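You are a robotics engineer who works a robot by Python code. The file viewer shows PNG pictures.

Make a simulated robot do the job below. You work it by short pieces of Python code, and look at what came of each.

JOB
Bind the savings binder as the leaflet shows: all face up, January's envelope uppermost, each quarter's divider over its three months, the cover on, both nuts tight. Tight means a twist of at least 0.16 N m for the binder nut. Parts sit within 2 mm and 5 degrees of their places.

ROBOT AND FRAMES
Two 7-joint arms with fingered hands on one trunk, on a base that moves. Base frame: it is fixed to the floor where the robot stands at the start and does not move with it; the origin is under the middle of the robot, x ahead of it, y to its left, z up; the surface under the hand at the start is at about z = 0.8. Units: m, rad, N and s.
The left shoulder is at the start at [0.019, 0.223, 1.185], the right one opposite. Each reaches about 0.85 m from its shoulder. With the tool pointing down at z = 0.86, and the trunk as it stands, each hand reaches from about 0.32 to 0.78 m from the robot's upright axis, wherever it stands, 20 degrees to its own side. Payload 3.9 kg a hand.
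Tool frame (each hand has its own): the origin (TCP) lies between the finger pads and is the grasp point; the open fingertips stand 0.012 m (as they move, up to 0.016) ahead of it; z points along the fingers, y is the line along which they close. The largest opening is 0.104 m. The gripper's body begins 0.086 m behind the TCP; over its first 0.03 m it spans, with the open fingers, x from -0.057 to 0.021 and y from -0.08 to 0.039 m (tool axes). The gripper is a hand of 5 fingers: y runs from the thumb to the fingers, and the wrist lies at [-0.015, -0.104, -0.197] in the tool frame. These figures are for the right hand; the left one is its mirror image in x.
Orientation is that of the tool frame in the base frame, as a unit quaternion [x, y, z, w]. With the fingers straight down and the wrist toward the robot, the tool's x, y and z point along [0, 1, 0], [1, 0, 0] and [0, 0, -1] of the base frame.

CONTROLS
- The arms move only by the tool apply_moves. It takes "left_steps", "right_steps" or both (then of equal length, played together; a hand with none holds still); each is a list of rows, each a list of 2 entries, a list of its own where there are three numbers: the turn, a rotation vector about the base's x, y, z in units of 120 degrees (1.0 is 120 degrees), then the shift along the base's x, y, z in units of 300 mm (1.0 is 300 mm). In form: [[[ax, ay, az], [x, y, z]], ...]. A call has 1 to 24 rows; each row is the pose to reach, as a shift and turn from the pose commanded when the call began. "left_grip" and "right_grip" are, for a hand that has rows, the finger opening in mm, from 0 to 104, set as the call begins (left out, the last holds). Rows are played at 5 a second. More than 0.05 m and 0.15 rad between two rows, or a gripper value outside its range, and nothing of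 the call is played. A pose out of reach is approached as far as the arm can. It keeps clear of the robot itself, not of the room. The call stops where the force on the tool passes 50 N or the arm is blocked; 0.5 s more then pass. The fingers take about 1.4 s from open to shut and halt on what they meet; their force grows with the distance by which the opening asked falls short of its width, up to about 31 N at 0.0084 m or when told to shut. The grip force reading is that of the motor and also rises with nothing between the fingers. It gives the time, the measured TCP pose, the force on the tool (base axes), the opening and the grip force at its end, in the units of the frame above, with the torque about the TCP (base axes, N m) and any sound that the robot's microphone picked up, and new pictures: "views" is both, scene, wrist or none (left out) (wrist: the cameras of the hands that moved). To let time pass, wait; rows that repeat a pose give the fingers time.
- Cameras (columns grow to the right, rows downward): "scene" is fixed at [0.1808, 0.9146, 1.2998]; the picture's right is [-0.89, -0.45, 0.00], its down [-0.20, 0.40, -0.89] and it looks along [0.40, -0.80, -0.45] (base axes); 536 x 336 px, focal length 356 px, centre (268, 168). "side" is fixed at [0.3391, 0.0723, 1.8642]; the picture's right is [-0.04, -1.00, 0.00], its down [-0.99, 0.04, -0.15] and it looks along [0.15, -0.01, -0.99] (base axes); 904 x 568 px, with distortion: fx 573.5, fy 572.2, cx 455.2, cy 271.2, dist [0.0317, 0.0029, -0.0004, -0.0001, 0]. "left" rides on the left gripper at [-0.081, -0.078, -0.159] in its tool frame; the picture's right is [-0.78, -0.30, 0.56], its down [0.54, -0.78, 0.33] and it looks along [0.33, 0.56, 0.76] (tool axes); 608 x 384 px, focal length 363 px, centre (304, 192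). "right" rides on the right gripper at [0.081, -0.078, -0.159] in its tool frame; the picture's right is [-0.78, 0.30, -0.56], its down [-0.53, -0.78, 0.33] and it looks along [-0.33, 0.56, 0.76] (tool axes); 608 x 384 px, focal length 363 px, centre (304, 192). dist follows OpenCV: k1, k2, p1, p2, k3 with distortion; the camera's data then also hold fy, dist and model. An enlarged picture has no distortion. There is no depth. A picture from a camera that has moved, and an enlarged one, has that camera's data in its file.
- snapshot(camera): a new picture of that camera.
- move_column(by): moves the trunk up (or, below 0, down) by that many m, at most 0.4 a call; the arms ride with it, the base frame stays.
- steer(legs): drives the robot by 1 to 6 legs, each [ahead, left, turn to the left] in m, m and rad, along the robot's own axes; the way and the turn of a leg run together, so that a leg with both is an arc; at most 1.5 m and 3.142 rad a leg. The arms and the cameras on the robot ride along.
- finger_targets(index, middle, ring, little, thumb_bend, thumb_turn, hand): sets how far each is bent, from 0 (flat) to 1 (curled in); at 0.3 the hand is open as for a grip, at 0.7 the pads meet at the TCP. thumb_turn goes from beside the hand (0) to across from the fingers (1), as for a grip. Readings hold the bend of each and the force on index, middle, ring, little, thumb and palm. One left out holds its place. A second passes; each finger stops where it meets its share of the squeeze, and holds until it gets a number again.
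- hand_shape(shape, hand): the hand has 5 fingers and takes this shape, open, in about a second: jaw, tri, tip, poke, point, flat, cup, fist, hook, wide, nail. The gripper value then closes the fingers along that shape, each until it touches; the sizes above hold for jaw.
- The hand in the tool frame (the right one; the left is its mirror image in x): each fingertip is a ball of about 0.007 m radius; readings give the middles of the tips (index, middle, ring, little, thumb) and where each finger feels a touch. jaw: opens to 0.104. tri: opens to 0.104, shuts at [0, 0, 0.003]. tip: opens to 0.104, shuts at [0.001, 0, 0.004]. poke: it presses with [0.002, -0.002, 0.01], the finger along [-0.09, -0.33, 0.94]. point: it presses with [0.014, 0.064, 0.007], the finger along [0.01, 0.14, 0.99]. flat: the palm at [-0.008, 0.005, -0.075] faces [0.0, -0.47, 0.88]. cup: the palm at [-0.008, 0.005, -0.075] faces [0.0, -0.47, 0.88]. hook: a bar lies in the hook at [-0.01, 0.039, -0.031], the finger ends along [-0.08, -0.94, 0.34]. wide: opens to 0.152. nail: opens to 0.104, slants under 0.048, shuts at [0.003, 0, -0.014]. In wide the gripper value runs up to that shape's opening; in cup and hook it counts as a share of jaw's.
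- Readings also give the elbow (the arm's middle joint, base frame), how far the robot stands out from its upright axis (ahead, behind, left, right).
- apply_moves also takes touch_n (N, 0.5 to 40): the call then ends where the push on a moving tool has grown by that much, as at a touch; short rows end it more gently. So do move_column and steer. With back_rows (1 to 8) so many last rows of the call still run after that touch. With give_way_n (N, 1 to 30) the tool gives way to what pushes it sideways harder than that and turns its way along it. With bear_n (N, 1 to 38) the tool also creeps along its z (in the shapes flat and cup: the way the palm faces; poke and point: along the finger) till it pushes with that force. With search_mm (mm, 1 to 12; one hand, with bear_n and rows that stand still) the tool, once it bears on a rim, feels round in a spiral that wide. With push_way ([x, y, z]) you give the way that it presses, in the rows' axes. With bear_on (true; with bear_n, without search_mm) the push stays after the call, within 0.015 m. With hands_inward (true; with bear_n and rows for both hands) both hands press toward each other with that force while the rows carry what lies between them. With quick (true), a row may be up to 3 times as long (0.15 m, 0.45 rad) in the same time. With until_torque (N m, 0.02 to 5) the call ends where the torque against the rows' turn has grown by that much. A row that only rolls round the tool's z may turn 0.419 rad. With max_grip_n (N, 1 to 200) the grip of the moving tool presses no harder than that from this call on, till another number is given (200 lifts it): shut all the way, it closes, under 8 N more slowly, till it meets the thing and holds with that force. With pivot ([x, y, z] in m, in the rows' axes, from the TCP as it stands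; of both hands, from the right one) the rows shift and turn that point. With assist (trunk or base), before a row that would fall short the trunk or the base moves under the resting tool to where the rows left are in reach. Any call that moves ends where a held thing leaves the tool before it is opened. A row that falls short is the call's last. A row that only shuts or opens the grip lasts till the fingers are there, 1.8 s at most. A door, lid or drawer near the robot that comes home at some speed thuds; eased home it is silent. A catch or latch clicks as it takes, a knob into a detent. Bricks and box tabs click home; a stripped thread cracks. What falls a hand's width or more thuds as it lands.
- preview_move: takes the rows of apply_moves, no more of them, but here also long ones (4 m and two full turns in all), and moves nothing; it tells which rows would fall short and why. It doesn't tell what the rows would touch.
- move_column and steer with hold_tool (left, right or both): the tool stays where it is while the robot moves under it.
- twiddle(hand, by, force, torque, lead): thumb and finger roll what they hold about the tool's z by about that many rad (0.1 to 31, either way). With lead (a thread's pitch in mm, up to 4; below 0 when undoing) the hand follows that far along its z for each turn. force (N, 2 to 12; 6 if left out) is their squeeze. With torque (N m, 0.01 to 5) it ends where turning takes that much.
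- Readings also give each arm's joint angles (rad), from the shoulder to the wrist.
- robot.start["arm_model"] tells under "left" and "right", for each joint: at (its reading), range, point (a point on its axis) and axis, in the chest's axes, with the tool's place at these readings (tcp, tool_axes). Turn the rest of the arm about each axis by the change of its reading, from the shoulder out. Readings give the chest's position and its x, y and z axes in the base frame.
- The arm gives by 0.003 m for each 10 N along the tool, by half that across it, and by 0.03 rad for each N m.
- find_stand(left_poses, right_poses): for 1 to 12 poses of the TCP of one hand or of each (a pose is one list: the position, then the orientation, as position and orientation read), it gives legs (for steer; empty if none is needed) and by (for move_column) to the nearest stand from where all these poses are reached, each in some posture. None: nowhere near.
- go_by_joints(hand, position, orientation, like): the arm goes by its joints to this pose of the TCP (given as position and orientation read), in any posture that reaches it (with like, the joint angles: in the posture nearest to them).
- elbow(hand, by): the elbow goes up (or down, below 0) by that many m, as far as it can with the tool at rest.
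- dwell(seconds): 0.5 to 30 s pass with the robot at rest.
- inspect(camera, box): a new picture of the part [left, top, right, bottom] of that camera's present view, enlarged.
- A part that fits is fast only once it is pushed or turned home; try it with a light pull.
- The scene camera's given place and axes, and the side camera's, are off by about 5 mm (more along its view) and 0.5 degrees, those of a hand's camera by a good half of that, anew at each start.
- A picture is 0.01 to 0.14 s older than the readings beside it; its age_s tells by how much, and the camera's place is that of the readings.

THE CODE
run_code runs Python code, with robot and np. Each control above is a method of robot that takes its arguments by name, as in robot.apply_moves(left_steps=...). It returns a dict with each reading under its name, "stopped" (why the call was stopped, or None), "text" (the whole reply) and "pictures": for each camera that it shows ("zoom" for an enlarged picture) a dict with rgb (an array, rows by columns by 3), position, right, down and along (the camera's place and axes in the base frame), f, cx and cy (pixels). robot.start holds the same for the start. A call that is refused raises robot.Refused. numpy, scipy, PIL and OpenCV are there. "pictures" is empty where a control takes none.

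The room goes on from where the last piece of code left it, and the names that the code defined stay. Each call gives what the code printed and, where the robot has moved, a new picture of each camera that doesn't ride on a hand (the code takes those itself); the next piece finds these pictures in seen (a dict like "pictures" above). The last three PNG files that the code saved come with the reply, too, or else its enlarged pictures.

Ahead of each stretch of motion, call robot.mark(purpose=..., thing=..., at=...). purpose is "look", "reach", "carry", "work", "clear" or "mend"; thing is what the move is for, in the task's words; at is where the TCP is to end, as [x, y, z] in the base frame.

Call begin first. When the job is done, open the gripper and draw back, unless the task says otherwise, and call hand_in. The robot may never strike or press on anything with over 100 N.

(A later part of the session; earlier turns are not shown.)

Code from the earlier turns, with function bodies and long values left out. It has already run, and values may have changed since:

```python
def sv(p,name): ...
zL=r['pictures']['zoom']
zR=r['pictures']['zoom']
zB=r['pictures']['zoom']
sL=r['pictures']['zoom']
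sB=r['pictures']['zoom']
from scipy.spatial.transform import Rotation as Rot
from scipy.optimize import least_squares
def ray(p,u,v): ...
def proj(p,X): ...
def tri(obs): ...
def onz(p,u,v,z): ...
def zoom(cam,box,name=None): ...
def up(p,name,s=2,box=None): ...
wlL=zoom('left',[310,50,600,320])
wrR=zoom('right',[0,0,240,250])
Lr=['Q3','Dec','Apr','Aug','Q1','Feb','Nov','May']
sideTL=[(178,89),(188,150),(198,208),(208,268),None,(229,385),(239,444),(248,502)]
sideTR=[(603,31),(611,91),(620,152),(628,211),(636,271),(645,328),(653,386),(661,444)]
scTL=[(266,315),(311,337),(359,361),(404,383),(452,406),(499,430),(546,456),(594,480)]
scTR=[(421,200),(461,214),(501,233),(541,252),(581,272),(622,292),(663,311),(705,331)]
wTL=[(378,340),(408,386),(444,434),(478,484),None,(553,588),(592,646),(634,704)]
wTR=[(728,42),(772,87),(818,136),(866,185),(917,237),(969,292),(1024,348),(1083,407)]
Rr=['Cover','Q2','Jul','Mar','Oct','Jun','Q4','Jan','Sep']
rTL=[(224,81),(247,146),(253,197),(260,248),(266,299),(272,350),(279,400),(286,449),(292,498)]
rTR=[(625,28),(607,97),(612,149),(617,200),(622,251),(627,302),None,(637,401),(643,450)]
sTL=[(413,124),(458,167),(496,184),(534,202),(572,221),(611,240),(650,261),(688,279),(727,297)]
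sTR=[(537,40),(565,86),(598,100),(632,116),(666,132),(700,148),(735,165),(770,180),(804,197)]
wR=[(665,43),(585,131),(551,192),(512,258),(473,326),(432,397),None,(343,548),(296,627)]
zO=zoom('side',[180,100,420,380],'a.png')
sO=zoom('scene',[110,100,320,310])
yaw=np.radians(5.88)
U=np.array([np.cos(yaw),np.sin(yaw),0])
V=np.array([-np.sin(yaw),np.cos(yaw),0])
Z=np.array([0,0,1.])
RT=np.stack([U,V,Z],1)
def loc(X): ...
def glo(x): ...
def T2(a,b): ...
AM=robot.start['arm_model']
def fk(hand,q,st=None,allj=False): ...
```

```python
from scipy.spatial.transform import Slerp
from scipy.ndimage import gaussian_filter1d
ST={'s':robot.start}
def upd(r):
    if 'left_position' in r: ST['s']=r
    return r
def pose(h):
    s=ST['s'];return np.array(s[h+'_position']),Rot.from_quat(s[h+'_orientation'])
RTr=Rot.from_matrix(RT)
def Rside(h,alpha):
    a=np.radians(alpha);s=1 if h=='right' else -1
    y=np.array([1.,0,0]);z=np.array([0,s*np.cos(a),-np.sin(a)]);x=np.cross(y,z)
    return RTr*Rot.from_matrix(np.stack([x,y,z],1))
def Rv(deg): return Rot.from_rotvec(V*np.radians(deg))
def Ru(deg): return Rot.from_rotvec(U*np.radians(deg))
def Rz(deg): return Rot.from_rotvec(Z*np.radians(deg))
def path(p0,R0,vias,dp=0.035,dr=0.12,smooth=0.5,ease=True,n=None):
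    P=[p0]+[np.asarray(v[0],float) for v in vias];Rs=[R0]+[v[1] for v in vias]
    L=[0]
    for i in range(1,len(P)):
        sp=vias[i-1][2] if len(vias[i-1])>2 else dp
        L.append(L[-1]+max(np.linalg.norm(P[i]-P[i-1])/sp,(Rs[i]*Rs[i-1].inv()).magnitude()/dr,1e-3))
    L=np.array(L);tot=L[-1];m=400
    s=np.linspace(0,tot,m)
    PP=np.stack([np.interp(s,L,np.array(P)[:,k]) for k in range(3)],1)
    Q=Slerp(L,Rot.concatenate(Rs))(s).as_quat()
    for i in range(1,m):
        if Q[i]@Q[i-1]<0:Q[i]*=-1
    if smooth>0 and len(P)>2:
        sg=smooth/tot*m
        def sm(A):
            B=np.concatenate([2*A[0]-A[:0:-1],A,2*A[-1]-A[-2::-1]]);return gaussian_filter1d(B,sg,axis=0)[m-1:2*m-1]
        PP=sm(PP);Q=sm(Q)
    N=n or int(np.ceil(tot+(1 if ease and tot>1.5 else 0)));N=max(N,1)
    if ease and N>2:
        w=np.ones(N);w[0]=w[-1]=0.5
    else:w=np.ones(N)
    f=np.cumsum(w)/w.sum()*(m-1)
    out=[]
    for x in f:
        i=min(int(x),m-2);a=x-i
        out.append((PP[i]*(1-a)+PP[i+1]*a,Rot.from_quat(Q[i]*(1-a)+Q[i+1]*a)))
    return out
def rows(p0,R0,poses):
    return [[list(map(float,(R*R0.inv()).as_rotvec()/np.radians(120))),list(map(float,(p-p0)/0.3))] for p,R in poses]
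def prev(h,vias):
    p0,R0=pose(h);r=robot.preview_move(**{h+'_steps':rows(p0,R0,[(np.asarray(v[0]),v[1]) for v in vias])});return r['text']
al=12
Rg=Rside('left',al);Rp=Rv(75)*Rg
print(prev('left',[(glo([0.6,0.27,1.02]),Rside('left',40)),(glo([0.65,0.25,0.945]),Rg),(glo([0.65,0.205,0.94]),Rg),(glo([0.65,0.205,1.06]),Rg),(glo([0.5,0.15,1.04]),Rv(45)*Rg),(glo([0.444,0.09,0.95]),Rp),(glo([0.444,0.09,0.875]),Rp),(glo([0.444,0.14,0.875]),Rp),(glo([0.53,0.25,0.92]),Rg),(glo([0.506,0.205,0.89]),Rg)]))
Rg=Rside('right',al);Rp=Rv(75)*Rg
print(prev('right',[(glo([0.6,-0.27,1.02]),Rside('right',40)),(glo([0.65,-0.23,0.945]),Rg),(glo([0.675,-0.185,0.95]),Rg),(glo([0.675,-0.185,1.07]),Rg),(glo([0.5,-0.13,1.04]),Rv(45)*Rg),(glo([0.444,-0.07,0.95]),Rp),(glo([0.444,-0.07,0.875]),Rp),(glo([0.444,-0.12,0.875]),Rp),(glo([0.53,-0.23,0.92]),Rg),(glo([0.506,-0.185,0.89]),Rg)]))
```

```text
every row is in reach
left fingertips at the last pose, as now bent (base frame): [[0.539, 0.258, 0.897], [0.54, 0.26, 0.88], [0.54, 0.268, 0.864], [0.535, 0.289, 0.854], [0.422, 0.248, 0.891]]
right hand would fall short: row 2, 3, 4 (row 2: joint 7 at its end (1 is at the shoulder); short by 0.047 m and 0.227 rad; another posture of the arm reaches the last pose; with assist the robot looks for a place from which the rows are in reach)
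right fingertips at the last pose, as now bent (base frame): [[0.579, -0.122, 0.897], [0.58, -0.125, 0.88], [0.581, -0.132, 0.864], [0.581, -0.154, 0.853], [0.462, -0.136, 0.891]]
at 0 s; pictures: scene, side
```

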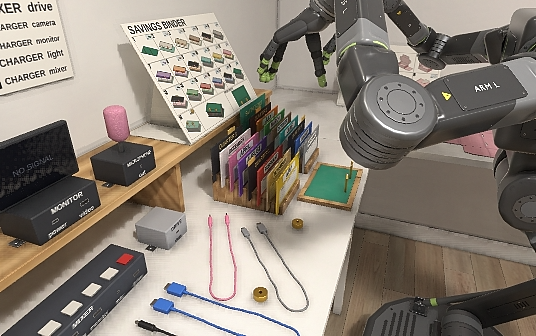

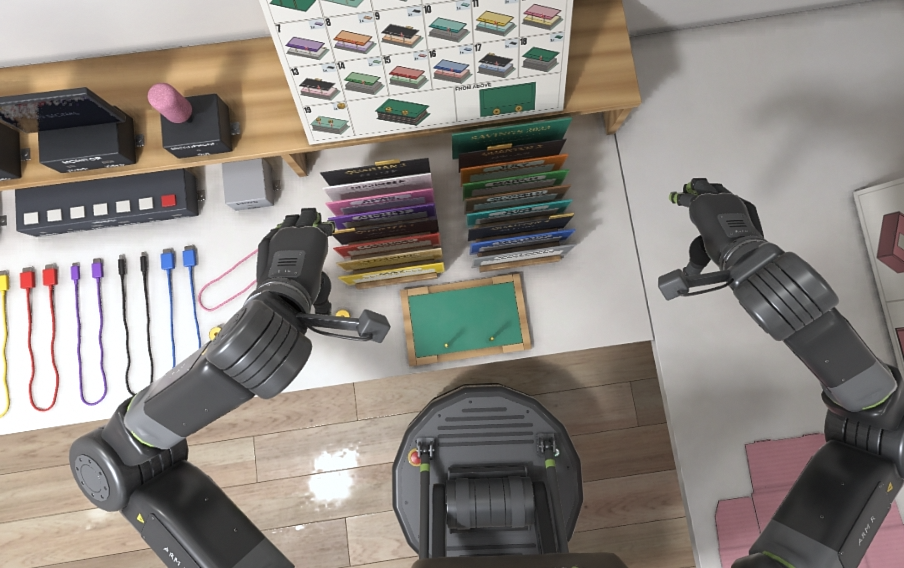

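```python
def ik(h,p,R,q0,w=0.02,elbow_z=None):
    rg=np.array(AM[h]['range']);Rm=R.as_matrix();q0=np.array(q0,float)
    def f(q):
        P,Rt,pts=fk(h,q,ST['s'],True)
        e=[(P-p)*10,Rot.from_matrix(Rt@Rm.T).as_rotvec()*2,w*(q-q0)]
        if elbow_z is not None:e.append([(pts[3][2]-elbow_z)*1.0])
        return np.concatenate(e)
    s=least_squares(f,np.clip(q0,rg[:,0]+1e-3,rg[:,1]-1e-3),bounds=(rg[:,0],rg[:,1]))
    P,Rt,pts=fk(h,s.x,ST['s'],True)
    return s.x,np.linalg.norm(P-p),pts[3],pts[5]
for h,s,q0s in (('left',1,[robot.start['left_joint angles']]),('right',-1,[robot.start['right_joint angles'],[1.189,0.845,-0.705,1.955,0.97,-1.742,0.76]])):
  for q0 in q0s:
    print(h);q=q0
    Rg=Rside(h,12);Rp=Rv(75)*Rg
    for nm,p,R in [('mid',[0.6,0.27*s,1.02],Rside(h,45)),('back',[0.65,0.2*s,0.94],Rg),('up',[0.65,0.2*s,1.06],Rg),('turn',[0.5,0.14*s,1.04],Rv(45)*Rg),('place',[0.444,0.08*s,0.875],Rp),('front',[0.506,0.2*s,0.89],Rg)]:
        q,e,el,wr=ik(h,glo(p),R,q)
        print(nm,q.round(2),round(e,4),loc(el),loc(wr))
```

```text
left
mid [ 0.72  0.87 -0.23  1.46  1.43 -1.18  0.46] 0.0 [0.2181 0.4502 1.0309] [0.4956 0.42   1.149 ]
back [ 0.67  0.47 -0.03  0.97  1.73 -1.07  0.05] 0.0 [0.2464 0.3474 0.9616] [0.5455 0.396  0.9664]
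up [ 0.76  0.57 -0.07  1.2   1.65 -1.09  0.41] 0.0 [0.2587 0.373  0.9915] [0.5456 0.3961 1.0864]
turn [ 0.55  0.8  -0.19  1.8   1.58 -1.3   1.51] 0.0 [0.1957 0.4376 0.993 ] [0.4449 0.3361 1.1325]
place [ 0.39  0.66 -0.39  1.67  1.54 -1.32  1.69] 0.0 [0.1701 0.4033 0.9443] [0.4425 0.2761 0.9827]
front [ 0.12  0.45  0.2   1.53  1.71 -1.05  0.13] 0.0 [0.1017 0.359  0.8932] [0.4016 0.396  0.9165]
right
mid [ 0.97  0.57 -0.39  1.23 -1.81  1.24 -2.79] 0.0 [ 0.2152 -0.4166  1.0337] [ 0.4955 -0.42    1.1489]
back [ 0.84  0.27 -0.18  0.86 -1.57  1.05 -3.  ] 0.011 [ 0.2288 -0.333   0.9799] [ 0.5274 -0.3844  0.9855]
up [ 0.99  0.3  -0.19  0.91 -1.56  1.14 -2.87] 0.0 [ 0.2539 -0.3454  1.0212] [ 0.5456 -0.396   1.0864]
turn [ 0.77  0.5  -0.34  1.61 -1.68  1.43 -1.71] 0.0 [ 0.1889 -0.3956  0.9813] [ 0.4448 -0.3361  1.1324]
place [ 0.58  0.4  -0.5   1.48 -1.71  1.47 -1.53] 0.0 [ 0.1559 -0.3614  0.9325] [ 0.4424 -0.276   0.9827]
front [ 0.36  0.3   0.03  1.38 -1.57  1.14 -3.  ] 0.0019 [ 0.1042 -0.333   0.894 ] [ 0.3998 -0.3944  0.9209]
right
mid [ 0.97  0.56 -0.39  1.23  1.33 -1.24  0.35] 0.0 [ 0.2153 -0.4165  1.0337] [ 0.4956 -0.4201  1.1489]
back [ 0.96  0.23 -0.12  0.58  1.65 -1.14 -0.13] 0.0001 [ 0.2542 -0.3231  1.0072] [ 0.5456 -0.3961  0.9664]
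up [ 0.99  0.3  -0.17  0.91  1.57 -1.15  0.27] 0.0 [ 0.2545 -0.3437  1.0208] [ 0.5457 -0.3961  1.0863]
turn [ 0.76  0.49 -0.32  1.61  1.45 -1.45  1.43] 0.0 [ 0.1896 -0.3921  0.9791] [ 0.445  -0.3361  1.1324]
place [ 0.57  0.39 -0.48  1.48  1.42 -1.48  1.61] 0.0 [ 0.1554 -0.358   0.9303] [ 0.4425 -0.2761  0.9826]
front [ 0.36  0.32  0.01  1.36  1.62 -1.13  0.1 ] 0.0 [ 0.1049 -0.3377  0.8961] [ 0.4017 -0.3961  0.9164]
at 0 s; pictures: none, as the robot has not moved
```

```python
def show(r,h):
    p=np.array(r[h+'_position']);R=Rot.from_quat(r[h+'_orientation'])
    print('t',r['time_s'],'stop',r['stopped'],'loc',loc(p),'F',loc(r[h+'_force']).round(1),'T',loc(r[h+'_torque']).round(2),'open',r[h+'_opening'],'gf',r[h+'_grip_force'],'ff',r[h+'_finger forces'])
    extra=[k for k in r if k not in robot.start and k not in('pictures',)]
    for k in extra: print('  ',k,r[k])
def go(h,vias,grip=None,dp=0.035,dr=0.12,smooth=0.5,ease=True,n=None,quiet=False,**kw):
    p0,R0=pose(h)
    ps=path(p0,R0,vias,dp,dr,smooth,ease,n)
    if len(ps)>24: ps=path(p0,R0,vias,dp,dr,smooth,ease,24)
    a={h+'_steps':rows(p0,R0,ps)}
    if grip is not None:a[h+'_grip']=grip
    r=upd(robot.apply_moves(**a,**kw))
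    if not quiet:
        show(r,h)
        p,R=pose(h);print('   rows',len(ps),'err mm',(loc(p-ps[-1][0])*1e3).round(1),'deg',np.degrees(loc((R*ps[-1][1].inv()).as_rotvec())).round(2))
    return r
robot.mark(purpose='reach',thing="December's envelope",at=list(glo([0.650,0.205,0.941])))
r=upd(robot.hand_shape(shape='tri',hand='left'))
print(r['left_fingertips'],r['left_bend'])
Rg=Rside('left',15)
r=go('left',[(glo([0.62,0.265,1.01]),Rside('left',35)),(glo([0.645,0.255,0.952]),Rg)],grip=11)
print(r['text'])
z1=zoom('side',[200,130,400,260],'a.png')
w1=robot.snapshot(camera='left')['pictures']['left'];up(w1,'b.png')
```

```text
[[-0.0093, 0.0577, 0.0031], [0.0085, 0.0588, 0.0041], [0.0249, -0.0073, -0.0503], [0.0364, -0.01, -0.0567], [0.0006, -0.0591, 0.0026]] [0.31, 0.3, 0.92, 0.92, 0.3, 0.97]
t 4.5 stop None loc [0.6453 0.2566 0.9548] F [-0.1 -0.5  0.2] T [-0.   -0.02 -0.02] open 0.0101 gf 0.0 ff [0.0, 0.1, 0.0, 0.1, 0.0, 0.0]
   left joints allow a turn about the tool's z of [0.524, -1.571]
   rows 12 err mm [0.3 1.6 2.8] deg [-0.05 -0.16 -0.23]
time_s: 4.5
left_position: [0.6156, 0.3214, 0.9548]
left_orientation: [0.533, 0.587, -0.408, 0.452]
left_force: [0.0, -0.5, 0.2]
left_torque: [0.0, -0.02, -0.02]
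left_opening: 0.0101
left_grip_force: 0.0
left_shape: tri
left_bend: [0.66, 0.66, 0.95, 0.96, 0.66, 1.0]
left_finger forces: [0.0, 0.1, 0.0, 0.1, 0.0, 0.0]
left_fingertips: [[-0.0082, 0.0123, 0.0041], [0.0094, 0.0117, 0.0041], [0.0249, -0.0076, -0.0553], [0.0355, -0.0077, -0.0611], [0.0004, -0.013, 0.003]]
left_joint angles: [0.716, 0.654, -0.199, 0.923, 1.937, -1.077, 0.007]
left_elbow: [0.2005, 0.4204, 0.9941]
right_position: [0.4971, -0.2494, 1.0785]
right_orientation: [0.707, 0.707, -0.001, -0.001]
right_force: [-0.2, 0.2, -0.2]
right_torque: [0.01, 0.0, 0.03]
right_opening: 0.1039
right_grip_force: 0.0
right_shape: jaw
right_bend: [0.3, 0.3, 0.3, 0.3, 0.3, 0.97]
right_finger forces: [0.0, 0.0, 0.0, 0.0, 0.1, 0.0]
right_fingertips: [[0.0063, 0.0581, 0.0026], [-0.0103, 0.0597, 0.0042], [-0.0282, 0.0584, 0.0004], [-0.044, 0.0577, -0.0195], [0.0002, -0.0585, 0.0018]]
right_joint angles: [1.189, 0.845, -0.705, 1.955, -2.168, 1.744, -2.381]
right_elbow: [0.2329, -0.46, 1.1083]
left joints allow a turn about the tool's z of: [0.524, -1.571]
trunk travel left (down, up): [-0.3, 0.091]
robot x, y, heading: [-0.002, 0.0002, 0.004]
stands out: [0.665, 0.367, 0.564, 0.54]
chest position: [-0.0192, 0.0001, 1.1849]
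chest axes: [[0.9995, 0.0, -0.0331], [0.0, 1.0, -0.0004], [0.0331, 0.0004, 0.9995]]
at 4 s; pictures: scene, side, a.png, b.png
```

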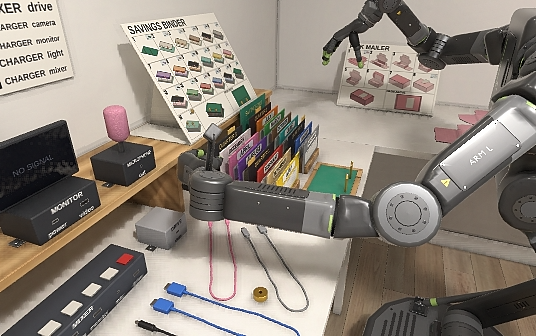

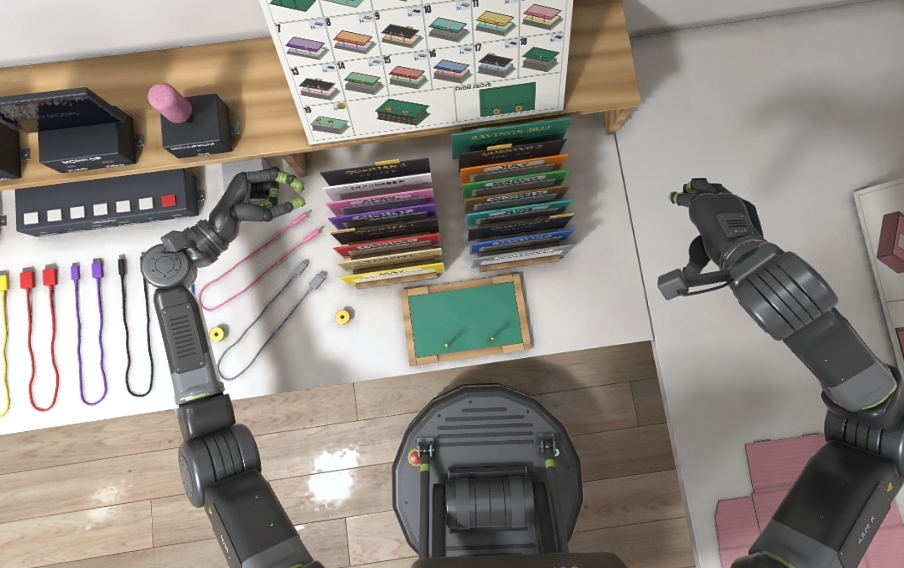

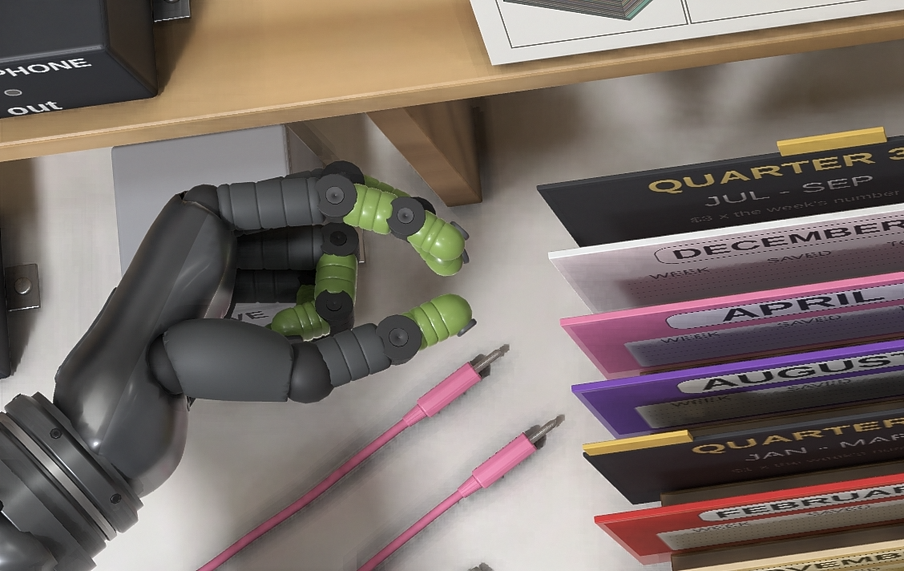

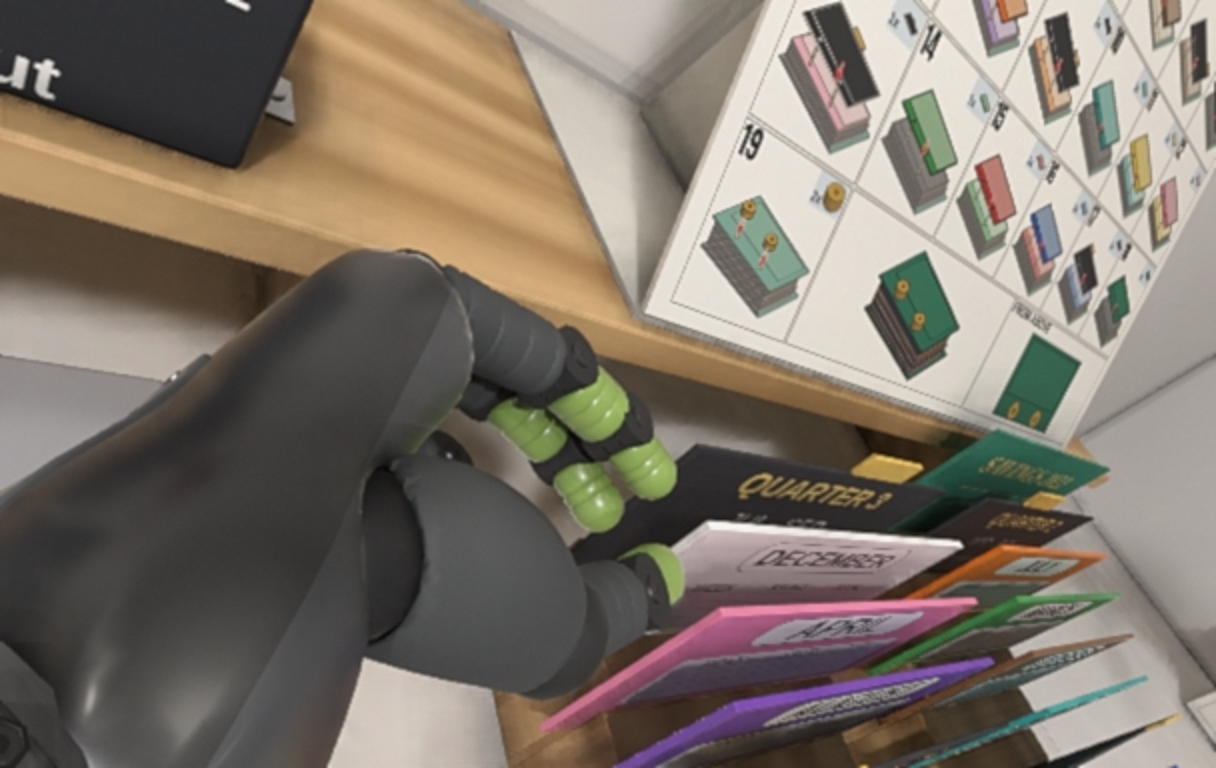

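```python
S1=ST['s']
w1a=zoom('left',[260,205,400,300]);up(w1a,'a.png')
w1b=zoom('left',[400,195,600,384]);up(w1b,'b.png')
z1a=zoom('side',[262,155,352,225],'c.png')
p,R=pose('left')
tips=[p+R.apply(t) for t in S1['left_fingertips']]
print([proj(z1a,t).round(1) for t in tips])
print([(2*proj(w1a,t)).round(1) for t in tips])
print(z1a['f'],w1a['f'])
```

```text
[array([376.8, 242.4]), array([377.5, 272.9]), array([ 84.6, 404.1]), array([ 58.2, 421.2]), array([383.7, 376.9])]
[array([517.8, 236.4]), array([321.6, 368.7]), array([-456. ,  592.7]), array([-679.7,  670.1]), array([528.4, 632.9])]
4669.6 1468.3
at 4 s; pictures: a.png, b.png, c.png
```

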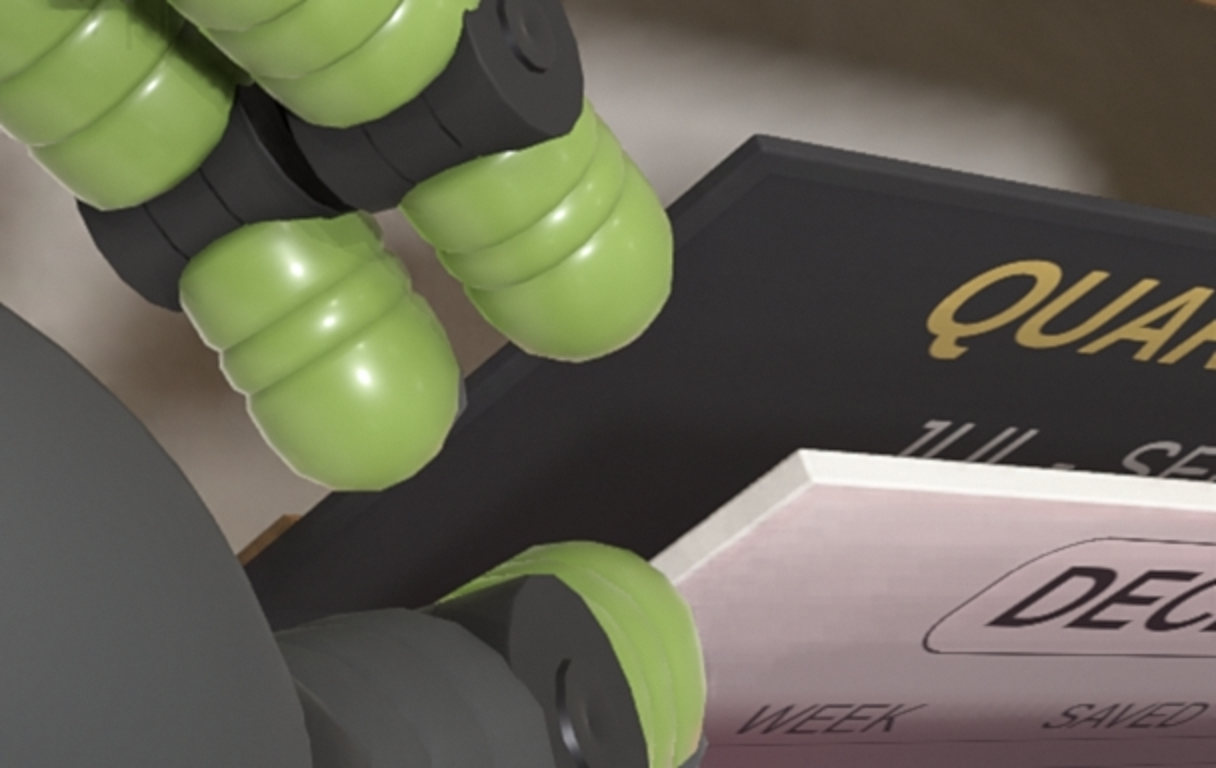

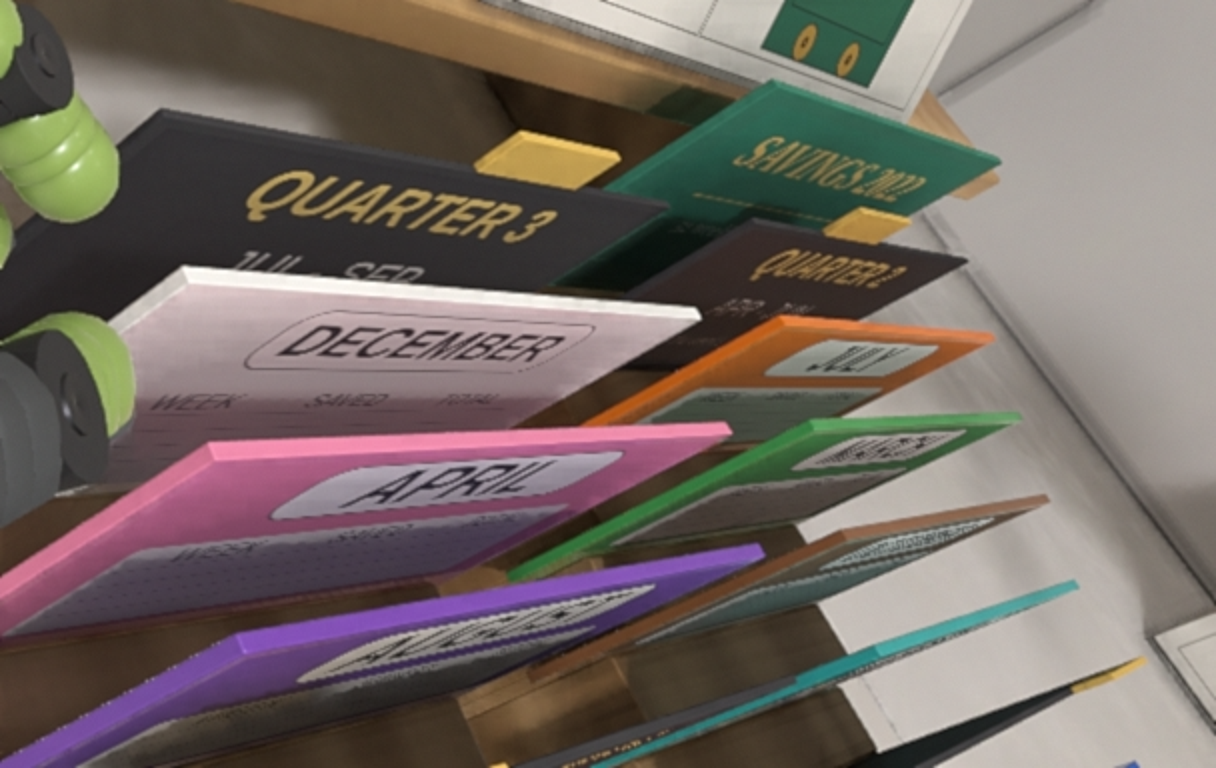

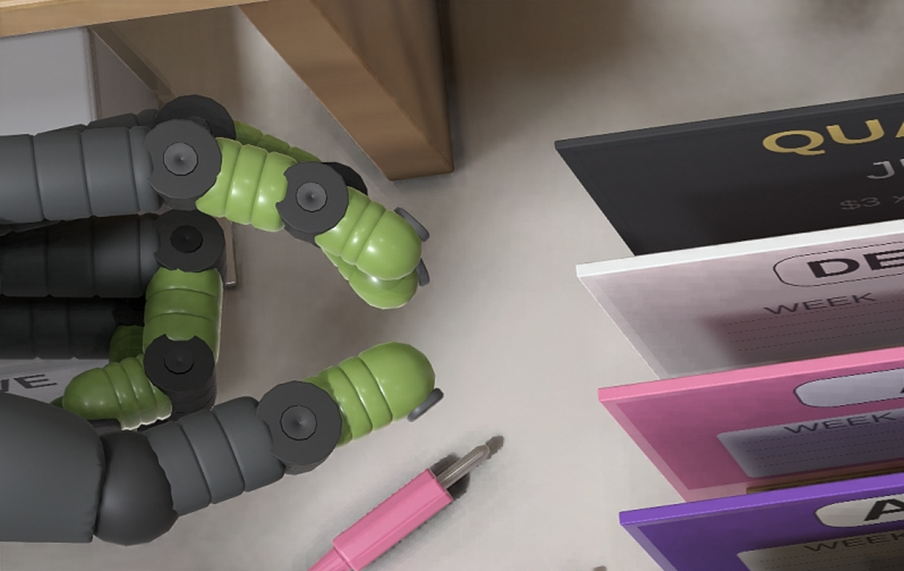

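```python
OBS=[]  # (cam, pic, toolpose, name, u, v, sigma_px, offset)
def add(cam,pic,tp,name,uv,sig,s=1,off=None):
    if uv is None:return
    OBS.append((cam,{k:v for k,v in pic.items() if k!='rgb'},tp,name,(uv[0]+0.5)/s-0.5 if s!=1 else uv[0],(uv[1]+0.5)/s-0.5 if s!=1 else uv[1],sig/s,np.zeros(3) if off is None else np.array(off)))
o=-0.0015*U
for i,n in enumerate(Lr):
    add('side',zL,None,n+'TL',sideTL[i],1.2);add('side',zL,None,n+'TR',sideTR[i],1.2)
    add('scene',sL,None,n+'TL',scTL[i],2,2,o);add('scene',sL,None,n+'TR',scTR[i],2,2,o)
    add('left',wlL,0,n+'TL',wTL[i],2,2);add('left',wlL,0,n+'TR',wTR[i],2,2)
for i,n in enumerate(Rr):
    add('side',zR,None,n+'TL',rTL[i],1.2);add('side',zR,None,n+'TR',rTR[i],1.2)
    add('scene',sL,None,n+'TL',sTL[i],2.5,2,o)
    if rTR[i]: add('scene',sL,None,n+'TR',sTR[i],2,2,o)
    add('right',wrR,0,n+'TR',wR[i],2,2)
for n,uv in dict(Q3TL=(161,108),DecTL=(183,265),AprTL=(208,442),AugTL=(236,633),Q3TR=(665,202),DecTR=(697,307),AprTR=(726,423),AugTR=(759,544),CoverTL=(772,80),CoverTR=(998,158),Q2TL=(754,218),Q2TR=(966,257),JulTL=(781,315),JulTR=(992,333),MarTL=(811,419),MarTR=(1017,412),OctTL=(843,530),OctTR=(1045,494),JunTL=(876,647),JunTR=(1075,580)).items(): add('left',w1b,1,n,uv,2,2)
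add('left',w1a,1,'Q3TL',(757,134),2,2);add('left',w1a,1,'DecTL',(801,449),2,2)
for n,uv in dict(Q3TL=(555,141),DecTL=(577,265),AprTL=(598,390),AugTL=(620,513)).items(): add('side',z1a,None,n,uv,1.2)
for n,a,b in [('postL',(341,416),(336,94)),('postR',(579,382),(355,45)),('bFL',(145,163),(164,178)),('bFR',(688,87),(231,57)),('bNL',(186,481),(335,213)),('frFL',(102,130),(138,186))]:
    add('side',zB,None,n,a,1.2);add('scene',sB,None,n,b,1.5)
add('left',wlL,0,'bFL',(992,670),2.5,2);add('left',wlL,0,'frFL',(938,657),2.5,2)
KNOWN={}
p,R=pose('left')
for nm,i,dirn in (('i1',0,[0,-.7,.7]),('m1',1,[0,-.8,.6]),('t1',4,[0,.35,.93])):
    KNOWN[nm]=(p+R.apply(S1['left_fingertips'][i]),R.apply(dirn),i)
add('side',z1a,None,'i1',(388,246),2.5);add('side',z1a,None,'m1',(385,276),2.5);add('side',z1a,None,'t1',(398,381),2.5)
add('left',w1a,1,'i1',(575,258),8,2);add('left',w1a,1,'m1',(357,385),8,2);add('left',w1a,1,'t1',(590,655),12,2)
CAMS=['side','scene','left','right']
CAL={c:np.zeros(6) for c in CAMS}
# correction is given in the axes of the full (not enlarged) camera; hand cameras: in tool axes
def toolR_of(cam,pic):
    return pic.get('toolR')
def corr(cam,pic,x=None,Rt=None):
    x=CAL[cam] if x is None else x
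    if cam in('side','scene'): A=np.eye(3)
    else: A=(Rt if Rt is not None else pic['toolR']).as_matrix()
    Rc=Rot.from_rotvec(A@x[3:]).as_matrix()
    q=dict(pic);q['position']=np.array(pic['position'])+A@x[:3]
    for k in('right','down','along'):q[k]=Rc@np.array(pic[k])
    return q
TP={('left',0):Rot.from_quat(robot.start['left_orientation']),('right',0):Rot.from_quat(robot.start['right_orientation']),('left',1):R}
PTS={}
def BA(verbose=True):
    global CAL
    names=sorted({o[3] for o in OBS if o[3] not in KNOWN})
    names=[n for n in names if sum(o[3]==n for o in OBS)>1]
    ob=[o for o in OBS if o[3] in names or o[3] in KNOWN]
    X0=[PTS[n] if n in PTS else tri([(o[1],o[4],o[5]) for o in ob if o[3]==n])[0] for n in names]
    idx={n:i for i,n in enumerate(names)}
    groups={}
    for o in ob: groups.setdefault((o[0],o[2],round(o[1]['f'],1),o[1]['cx'],o[1]['cy'],tuple(np.round(o[1]['position'],4))),[]).append(o)
    def f(x):
        c={k:x[6*i:6*i+6] for i,k in enumerate(CAMS)};ext=x[24:29];X=x[29:].reshape(-1,3);e=[]
        for k,g in groups.items():
            q=corr(k[0],g[0][1],c[k[0]],TP.get((k[0],k[1])))
            P=np.array([(X[idx[o[3]]] if o[3] in idx else KNOWN[o[3]][0]+KNOWN[o[3]][1]*ext[KNOWN[o[3]][2]])+o[7] for o in g])
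            e.append(((proj(q,P)-np.array([o[4:6] for o in g]))/np.array([o[6] for o in g])[:,None]).ravel())
        for k in CAMS:
            s=1 if k in('side','scene') else 0.55
            e.append(c[k]/(s*np.array([.004]*3+[np.radians(.4)]*3)))
        e.append(ext/0.002)
        return np.concatenate(e)
    x0=np.concatenate([CAL[c] for c in CAMS]+[np.zeros(5)]+X0)
    s=least_squares(f,x0,loss='soft_l1',f_scale=1.5,x_scale=1e-3)
    for i,k in enumerate(CAMS):CAL[k]=s.x[6*i:6*i+6]
    for n in names:PTS[n]=s.x[29:].reshape(-1,3)[idx[n]]
    if verbose:
        C=np.linalg.inv(s.jac.T@s.jac);sd=np.sqrt(np.diag(C))
        print('rms',np.sqrt(np.mean(s.fun**2)),'ext',s.x[24:29]*1e3)
        for i,k in enumerate(CAMS):print(k,(CAL[k][:3]*1e3).round(1),np.degrees(CAL[k][3:]).round(2),'sd',(sd[6*i:6*i+3]*1e3).round(1))
        for n in names:print(n,loc(PTS[n]),(sd[29+3*idx[n]:32+3*idx[n]]*1e3).round(1))
BA()
```

```text
rms 0.410988966236712 ext [-0.3364 -1.0867  0.      0.      0.4738]
side [3.6 1.1 1.4] [-0.02  0.08  0.32] sd [3.4 3.3 2. ]
scene [-4.1  0.1 -3.6] [0.2  0.04 0.09] sd [2.7 2.2 2.7]
left [2.5 3.1 0.4] [-0.19  0.23  0.1 ] sd [0.8 0.6 0.7]
right [-0.9 -3.1 -0.3] [ 0.07 -0.09 -0.14] sd [1.5 1.7 1.5]
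AprTL [0.6291 0.2163 0.9404] [0.4 0.4 0.5]
AprTR [0.6293 0.0365 0.9407] [0.7 0.7 0.7]
AugTL [0.605  0.2162 0.9324] [0.4 0.4 0.5]
AugTR [0.6053 0.0365 0.9328] [0.7 0.7 0.7]
CoverTL [ 0.7019 -0.0059  0.9827] [0.7 0.9 0.7]
CoverTR [ 0.7024 -0.2015  0.9827] [1.  1.1 1.1]
DecTL [0.6532 0.2163 0.9486] [0.4 0.4 0.4]
DecTR [0.6535 0.0367 0.9493] [0.7 0.7 0.7]
FebTL [0.5569 0.2157 0.9166] [0.6 0.6 1.1]
FebTR [0.5577 0.036  0.9151] [0.8 0.7 1.4]
JanTL [ 0.5343 -0.0142  0.907 ] [1.  0.9 1.8]
JanTR [ 0.5343 -0.1944  0.9081] [1.1 1.1 1.8]
JulTL [ 0.6539 -0.0136  0.9492] [0.7 0.9 0.8]
JulTR [ 0.6546 -0.194   0.9486] [1.  1.1 1.1]
JunTL [ 0.5814 -0.0134  0.9248] [0.8 0.9 0.8]
JunTR [ 0.5825 -0.1943  0.9242] [1.  1.1 1.2]
MarTL [ 0.63   -0.0139  0.9411] [0.7 0.9 0.8]
MarTR [ 0.6308 -0.1941  0.9402] [1.  1.1 1.1]
MayTL [0.5085 0.2162 0.8995] [0.7 0.7 1.2]
MayTR [0.5093 0.0357 0.8994] [0.8 0.7 1.5]
NovTL [0.5327 0.2161 0.9075] [0.7 0.7 1.2]
NovTR [0.5336 0.0359 0.9074] [0.8 0.7 1.4]
OctTL [ 0.6057 -0.0136  0.933 ] [0.7 0.9 0.8]
OctTR [ 0.6067 -0.1942  0.9322] [1.  1.1 1.2]
Q1TR [0.5812 0.0364 0.924 ] [0.8 0.7 1.3]
Q2TL [ 0.6774 -0.0138  0.9572] [0.7 0.9 0.8]
Q2TR [ 0.6784 -0.1938  0.9563] [1.  1.1 1.1]
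Q3TL [0.6768 0.2164 0.9567] [0.4 0.4 0.4]
Q3TR [0.6775 0.0366 0.9564] [0.7 0.7 0.7]
Q4TL [ 0.5581 -0.0139  0.915 ] [1.  0.9 1.8]
SepTL [ 0.5103 -0.0141  0.8994] [1.  0.9 1.9]
SepTR [ 0.5103 -0.1945  0.8999] [1.2 1.1 2. ]
bFL [0.4704 0.1083 0.81  ] [0.9 0.8 1.6]
bFR [ 0.4713 -0.0879  0.8093] [1.1 1.  2. ]
bNL [0.3572 0.108  0.8082] [1.  1.  1.8]
frFL [0.4844 0.122  0.8087] [0.8 0.8 1.5]
postL [0.3711 0.0503 0.8633] [1.  0.9 1.8]
postR [ 0.3714 -0.0302  0.8629] [1.1 1.  1.9]
at 4 s; pictures: none, as the robot has not moved
```

```python
def snapz(cam,box,name=None,s=1):
    p=zoom(cam,box)
    if cam in('left','right'): p['toolR']=pose(cam)[1]
    q=corr(cam,p)
    if name: up(q,name,s)
    return q
def zat(cam,X,half,name=None,s=1):
    # enlarged picture round a point of the room
    if cam in('side','scene'): base=corr(cam,robot.start['pictures'][cam])
    else:
        b=robot.snapshot(camera=cam)['pictures'][cam];b['toolR']=pose(cam)[1];base=corr(cam,b)
    c=proj(base,X);H,W=np.asarray(base['rgb']).shape[:2];hv=half*H/W
    cx=np.clip(c[0],half,W-half);cy=np.clip(c[1],hv,H-hv)
    return snapz(cam,[round(cx-half),round(cy-hv),round(cx+half),round(cy+hv)],name,s)
def Rgrip(h,alpha=6,yawd=4): return Rz(yawd if h=='left' else -yawd)*Rside(h,alpha)
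Rg=Rgrip('left')
tgt=np.array([0.6518-0.0008,0.2163-0.0035,0.9487-0.015])
robot.mark(purpose='reach',thing="December's envelope",at=list(glo(tgt)))
r=go('left',[(glo(tgt+[0,0.02,0]),Rg,0.012),(glo(tgt),Rg,0.006)],grip=7.5,dr=0.06)
print(r['left_fingertips'])
z2=zat('side',glo(tgt),48,'a.png')
w2=zat('left',glo(tgt),70,'b.png',2)
```

```text
t 6.3 stop None loc [0.6509 0.2121 0.9334] F [ 0.9  0.1 -0.6] T [-0.01 -0.02  0.  ] open 0.0091 gf 0.0 ff [0.0, 0.4, 0.1, 0.1, 0.5, 0.1]
   left_touch [None, None, None, None, [-0.0001, -0.0244, -0.0047]]
   left joints allow a turn about the tool's z of [0.524, -1.571]
   rows 8 err mm [-0.1 -0.7 -0.3] deg [-0.07  0.1   0.3 ]
[[-0.0087, 0.0102, 0.0038], [0.0088, 0.0105, 0.0043], [0.0249, -0.0076, -0.0553], [0.0355, -0.0077, -0.0611], [-0.0002, -0.0126, 0.0025]]
at 6 s; pictures: scene, side, a.png, b.png
```

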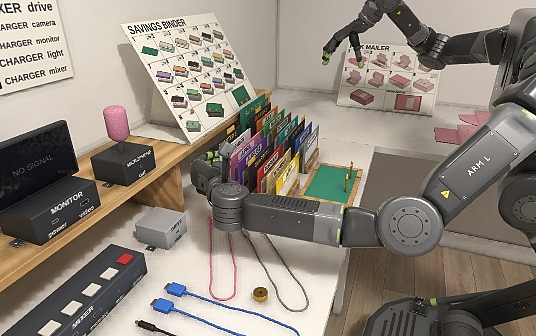

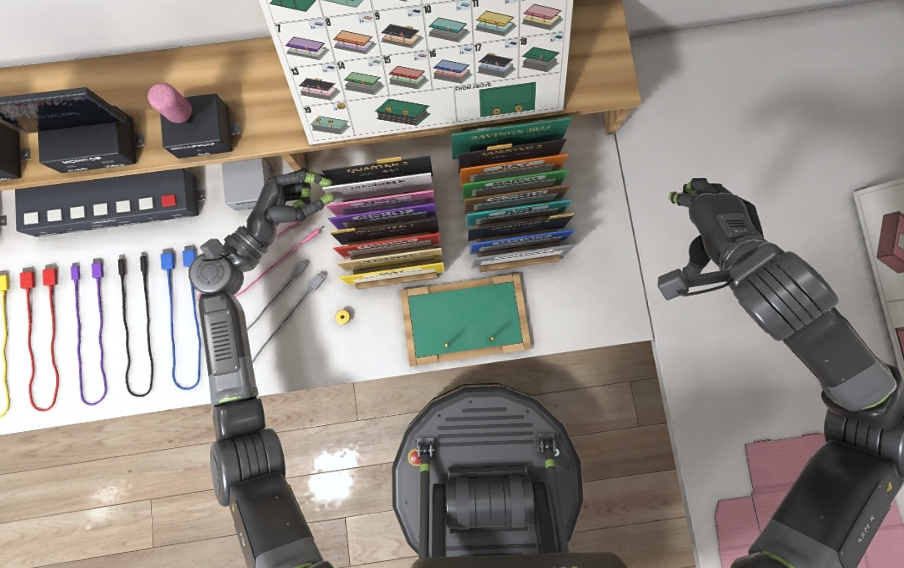

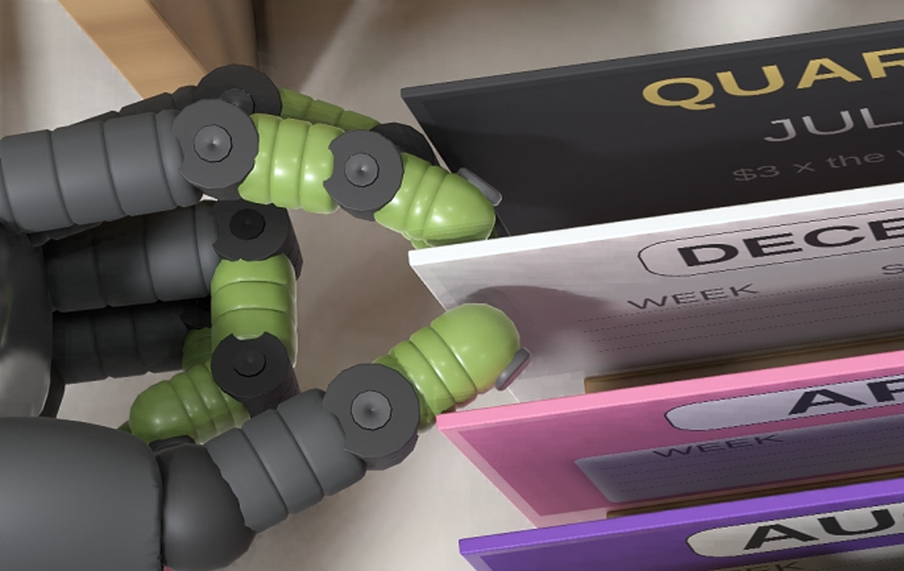

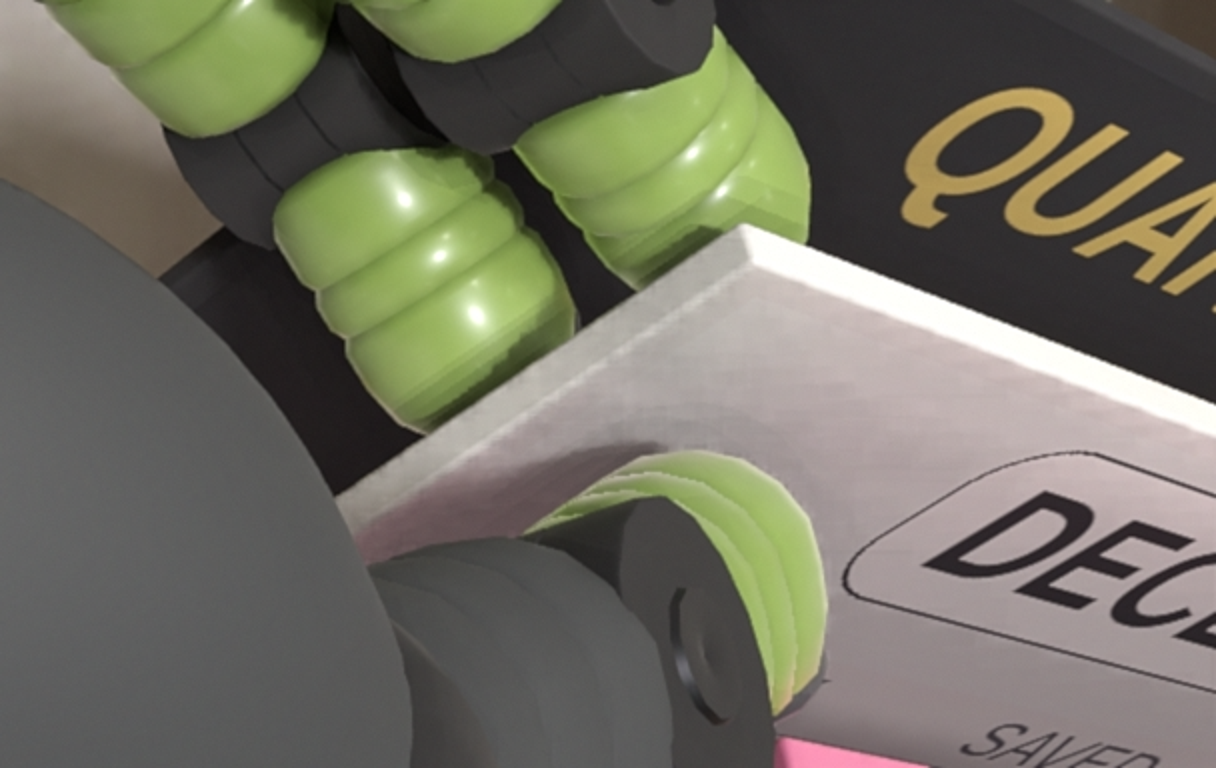

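```python
def grip(h,g,**kw):
    r=upd(robot.apply_moves(**{h+'_steps':[[[0,0,0],[0,0,0]]],h+'_grip':g},**kw));show(r,h);return r
r=grip('left',0)
print(r['left_fingertips'],r['left_bend'])
z3=zat('side',glo(tgt),48,'a.png')
p,R=pose('left')
robot.mark(purpose='carry',thing="December's envelope",at=list(glo([0.441,0.097,0.90])))
r=go('left',[(p+[0,0,0.03],R,0.012),(p+[0,0,0.115],R,0.03)])
print(r['left_fingertips'],r['left_bend'])
z4=zat('side',glo([0.65,0.13,1.0]),90,'b.png')
w4=robot.snapshot(camera='left')['pictures']['left'];up(w4,'c.png')
```

```text
t 7.4 stop None loc [0.6515 0.2113 0.9334] F [ 0.1  0.5 -0.1] T [-0.01 -0.02 -0.01] open 0.0012 gf 31.0 ff [12.5, 11.0, 0.0, 0.1, 23.4, 0.0]
   left_mean force [-0.1, 0.19, -0.24]
   left_touch [[-0.0088, 0.0014, 0.003], [0.0086, 0.0011, 0.0029], None, None, [0.0004, -0.002, 0.0021]]
   right_mean force [-0.27, -0.08, -0.22]
   left joints allow a turn about the tool's z of [0.524, -1.571]
[[-0.0092, 0.0054, 0.0039], [0.0086, 0.0054, 0.0027], [0.0251, -0.0064, -0.058], [0.0366, -0.0085, -0.0642], [-0.0006, -0.0064, 0.0022]] [0.7, 0.71, 0.97, 0.98, 0.69, 1.0]
t 9.4 stop None loc [0.6484 0.2126 1.0479] F [-0.7  0.7  0. ] T [ 0.01 -0.   -0.02] open 0.0002 gf 31.4 ff [13.9, 13.6, 0.0, 0.0, 27.5, 0.0]
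   left_touch [[-0.0086, 0.0011, 0.0027], [0.0074, 0.0013, 0.0018], None, None, [0.0007, -0.0017, 0.0016]]
   left joints allow a turn about the tool's z of [1.047, -1.745]
   rows 7 err mm [-3.1  1.3 -0.5] deg [0.12 0.11 0.01]
[[-0.0092, 0.0054, 0.0039], [0.0078, 0.0061, 0.003], [0.0252, -0.0044, -0.0657], [0.0369, -0.0049, -0.0697], [0.0001, -0.0056, 0.002]] [0.7, 0.71, 1.0, 1.0, 0.69, 1.0]
at 9 s; pictures: scene, side, a.png, b.png, c.png
```

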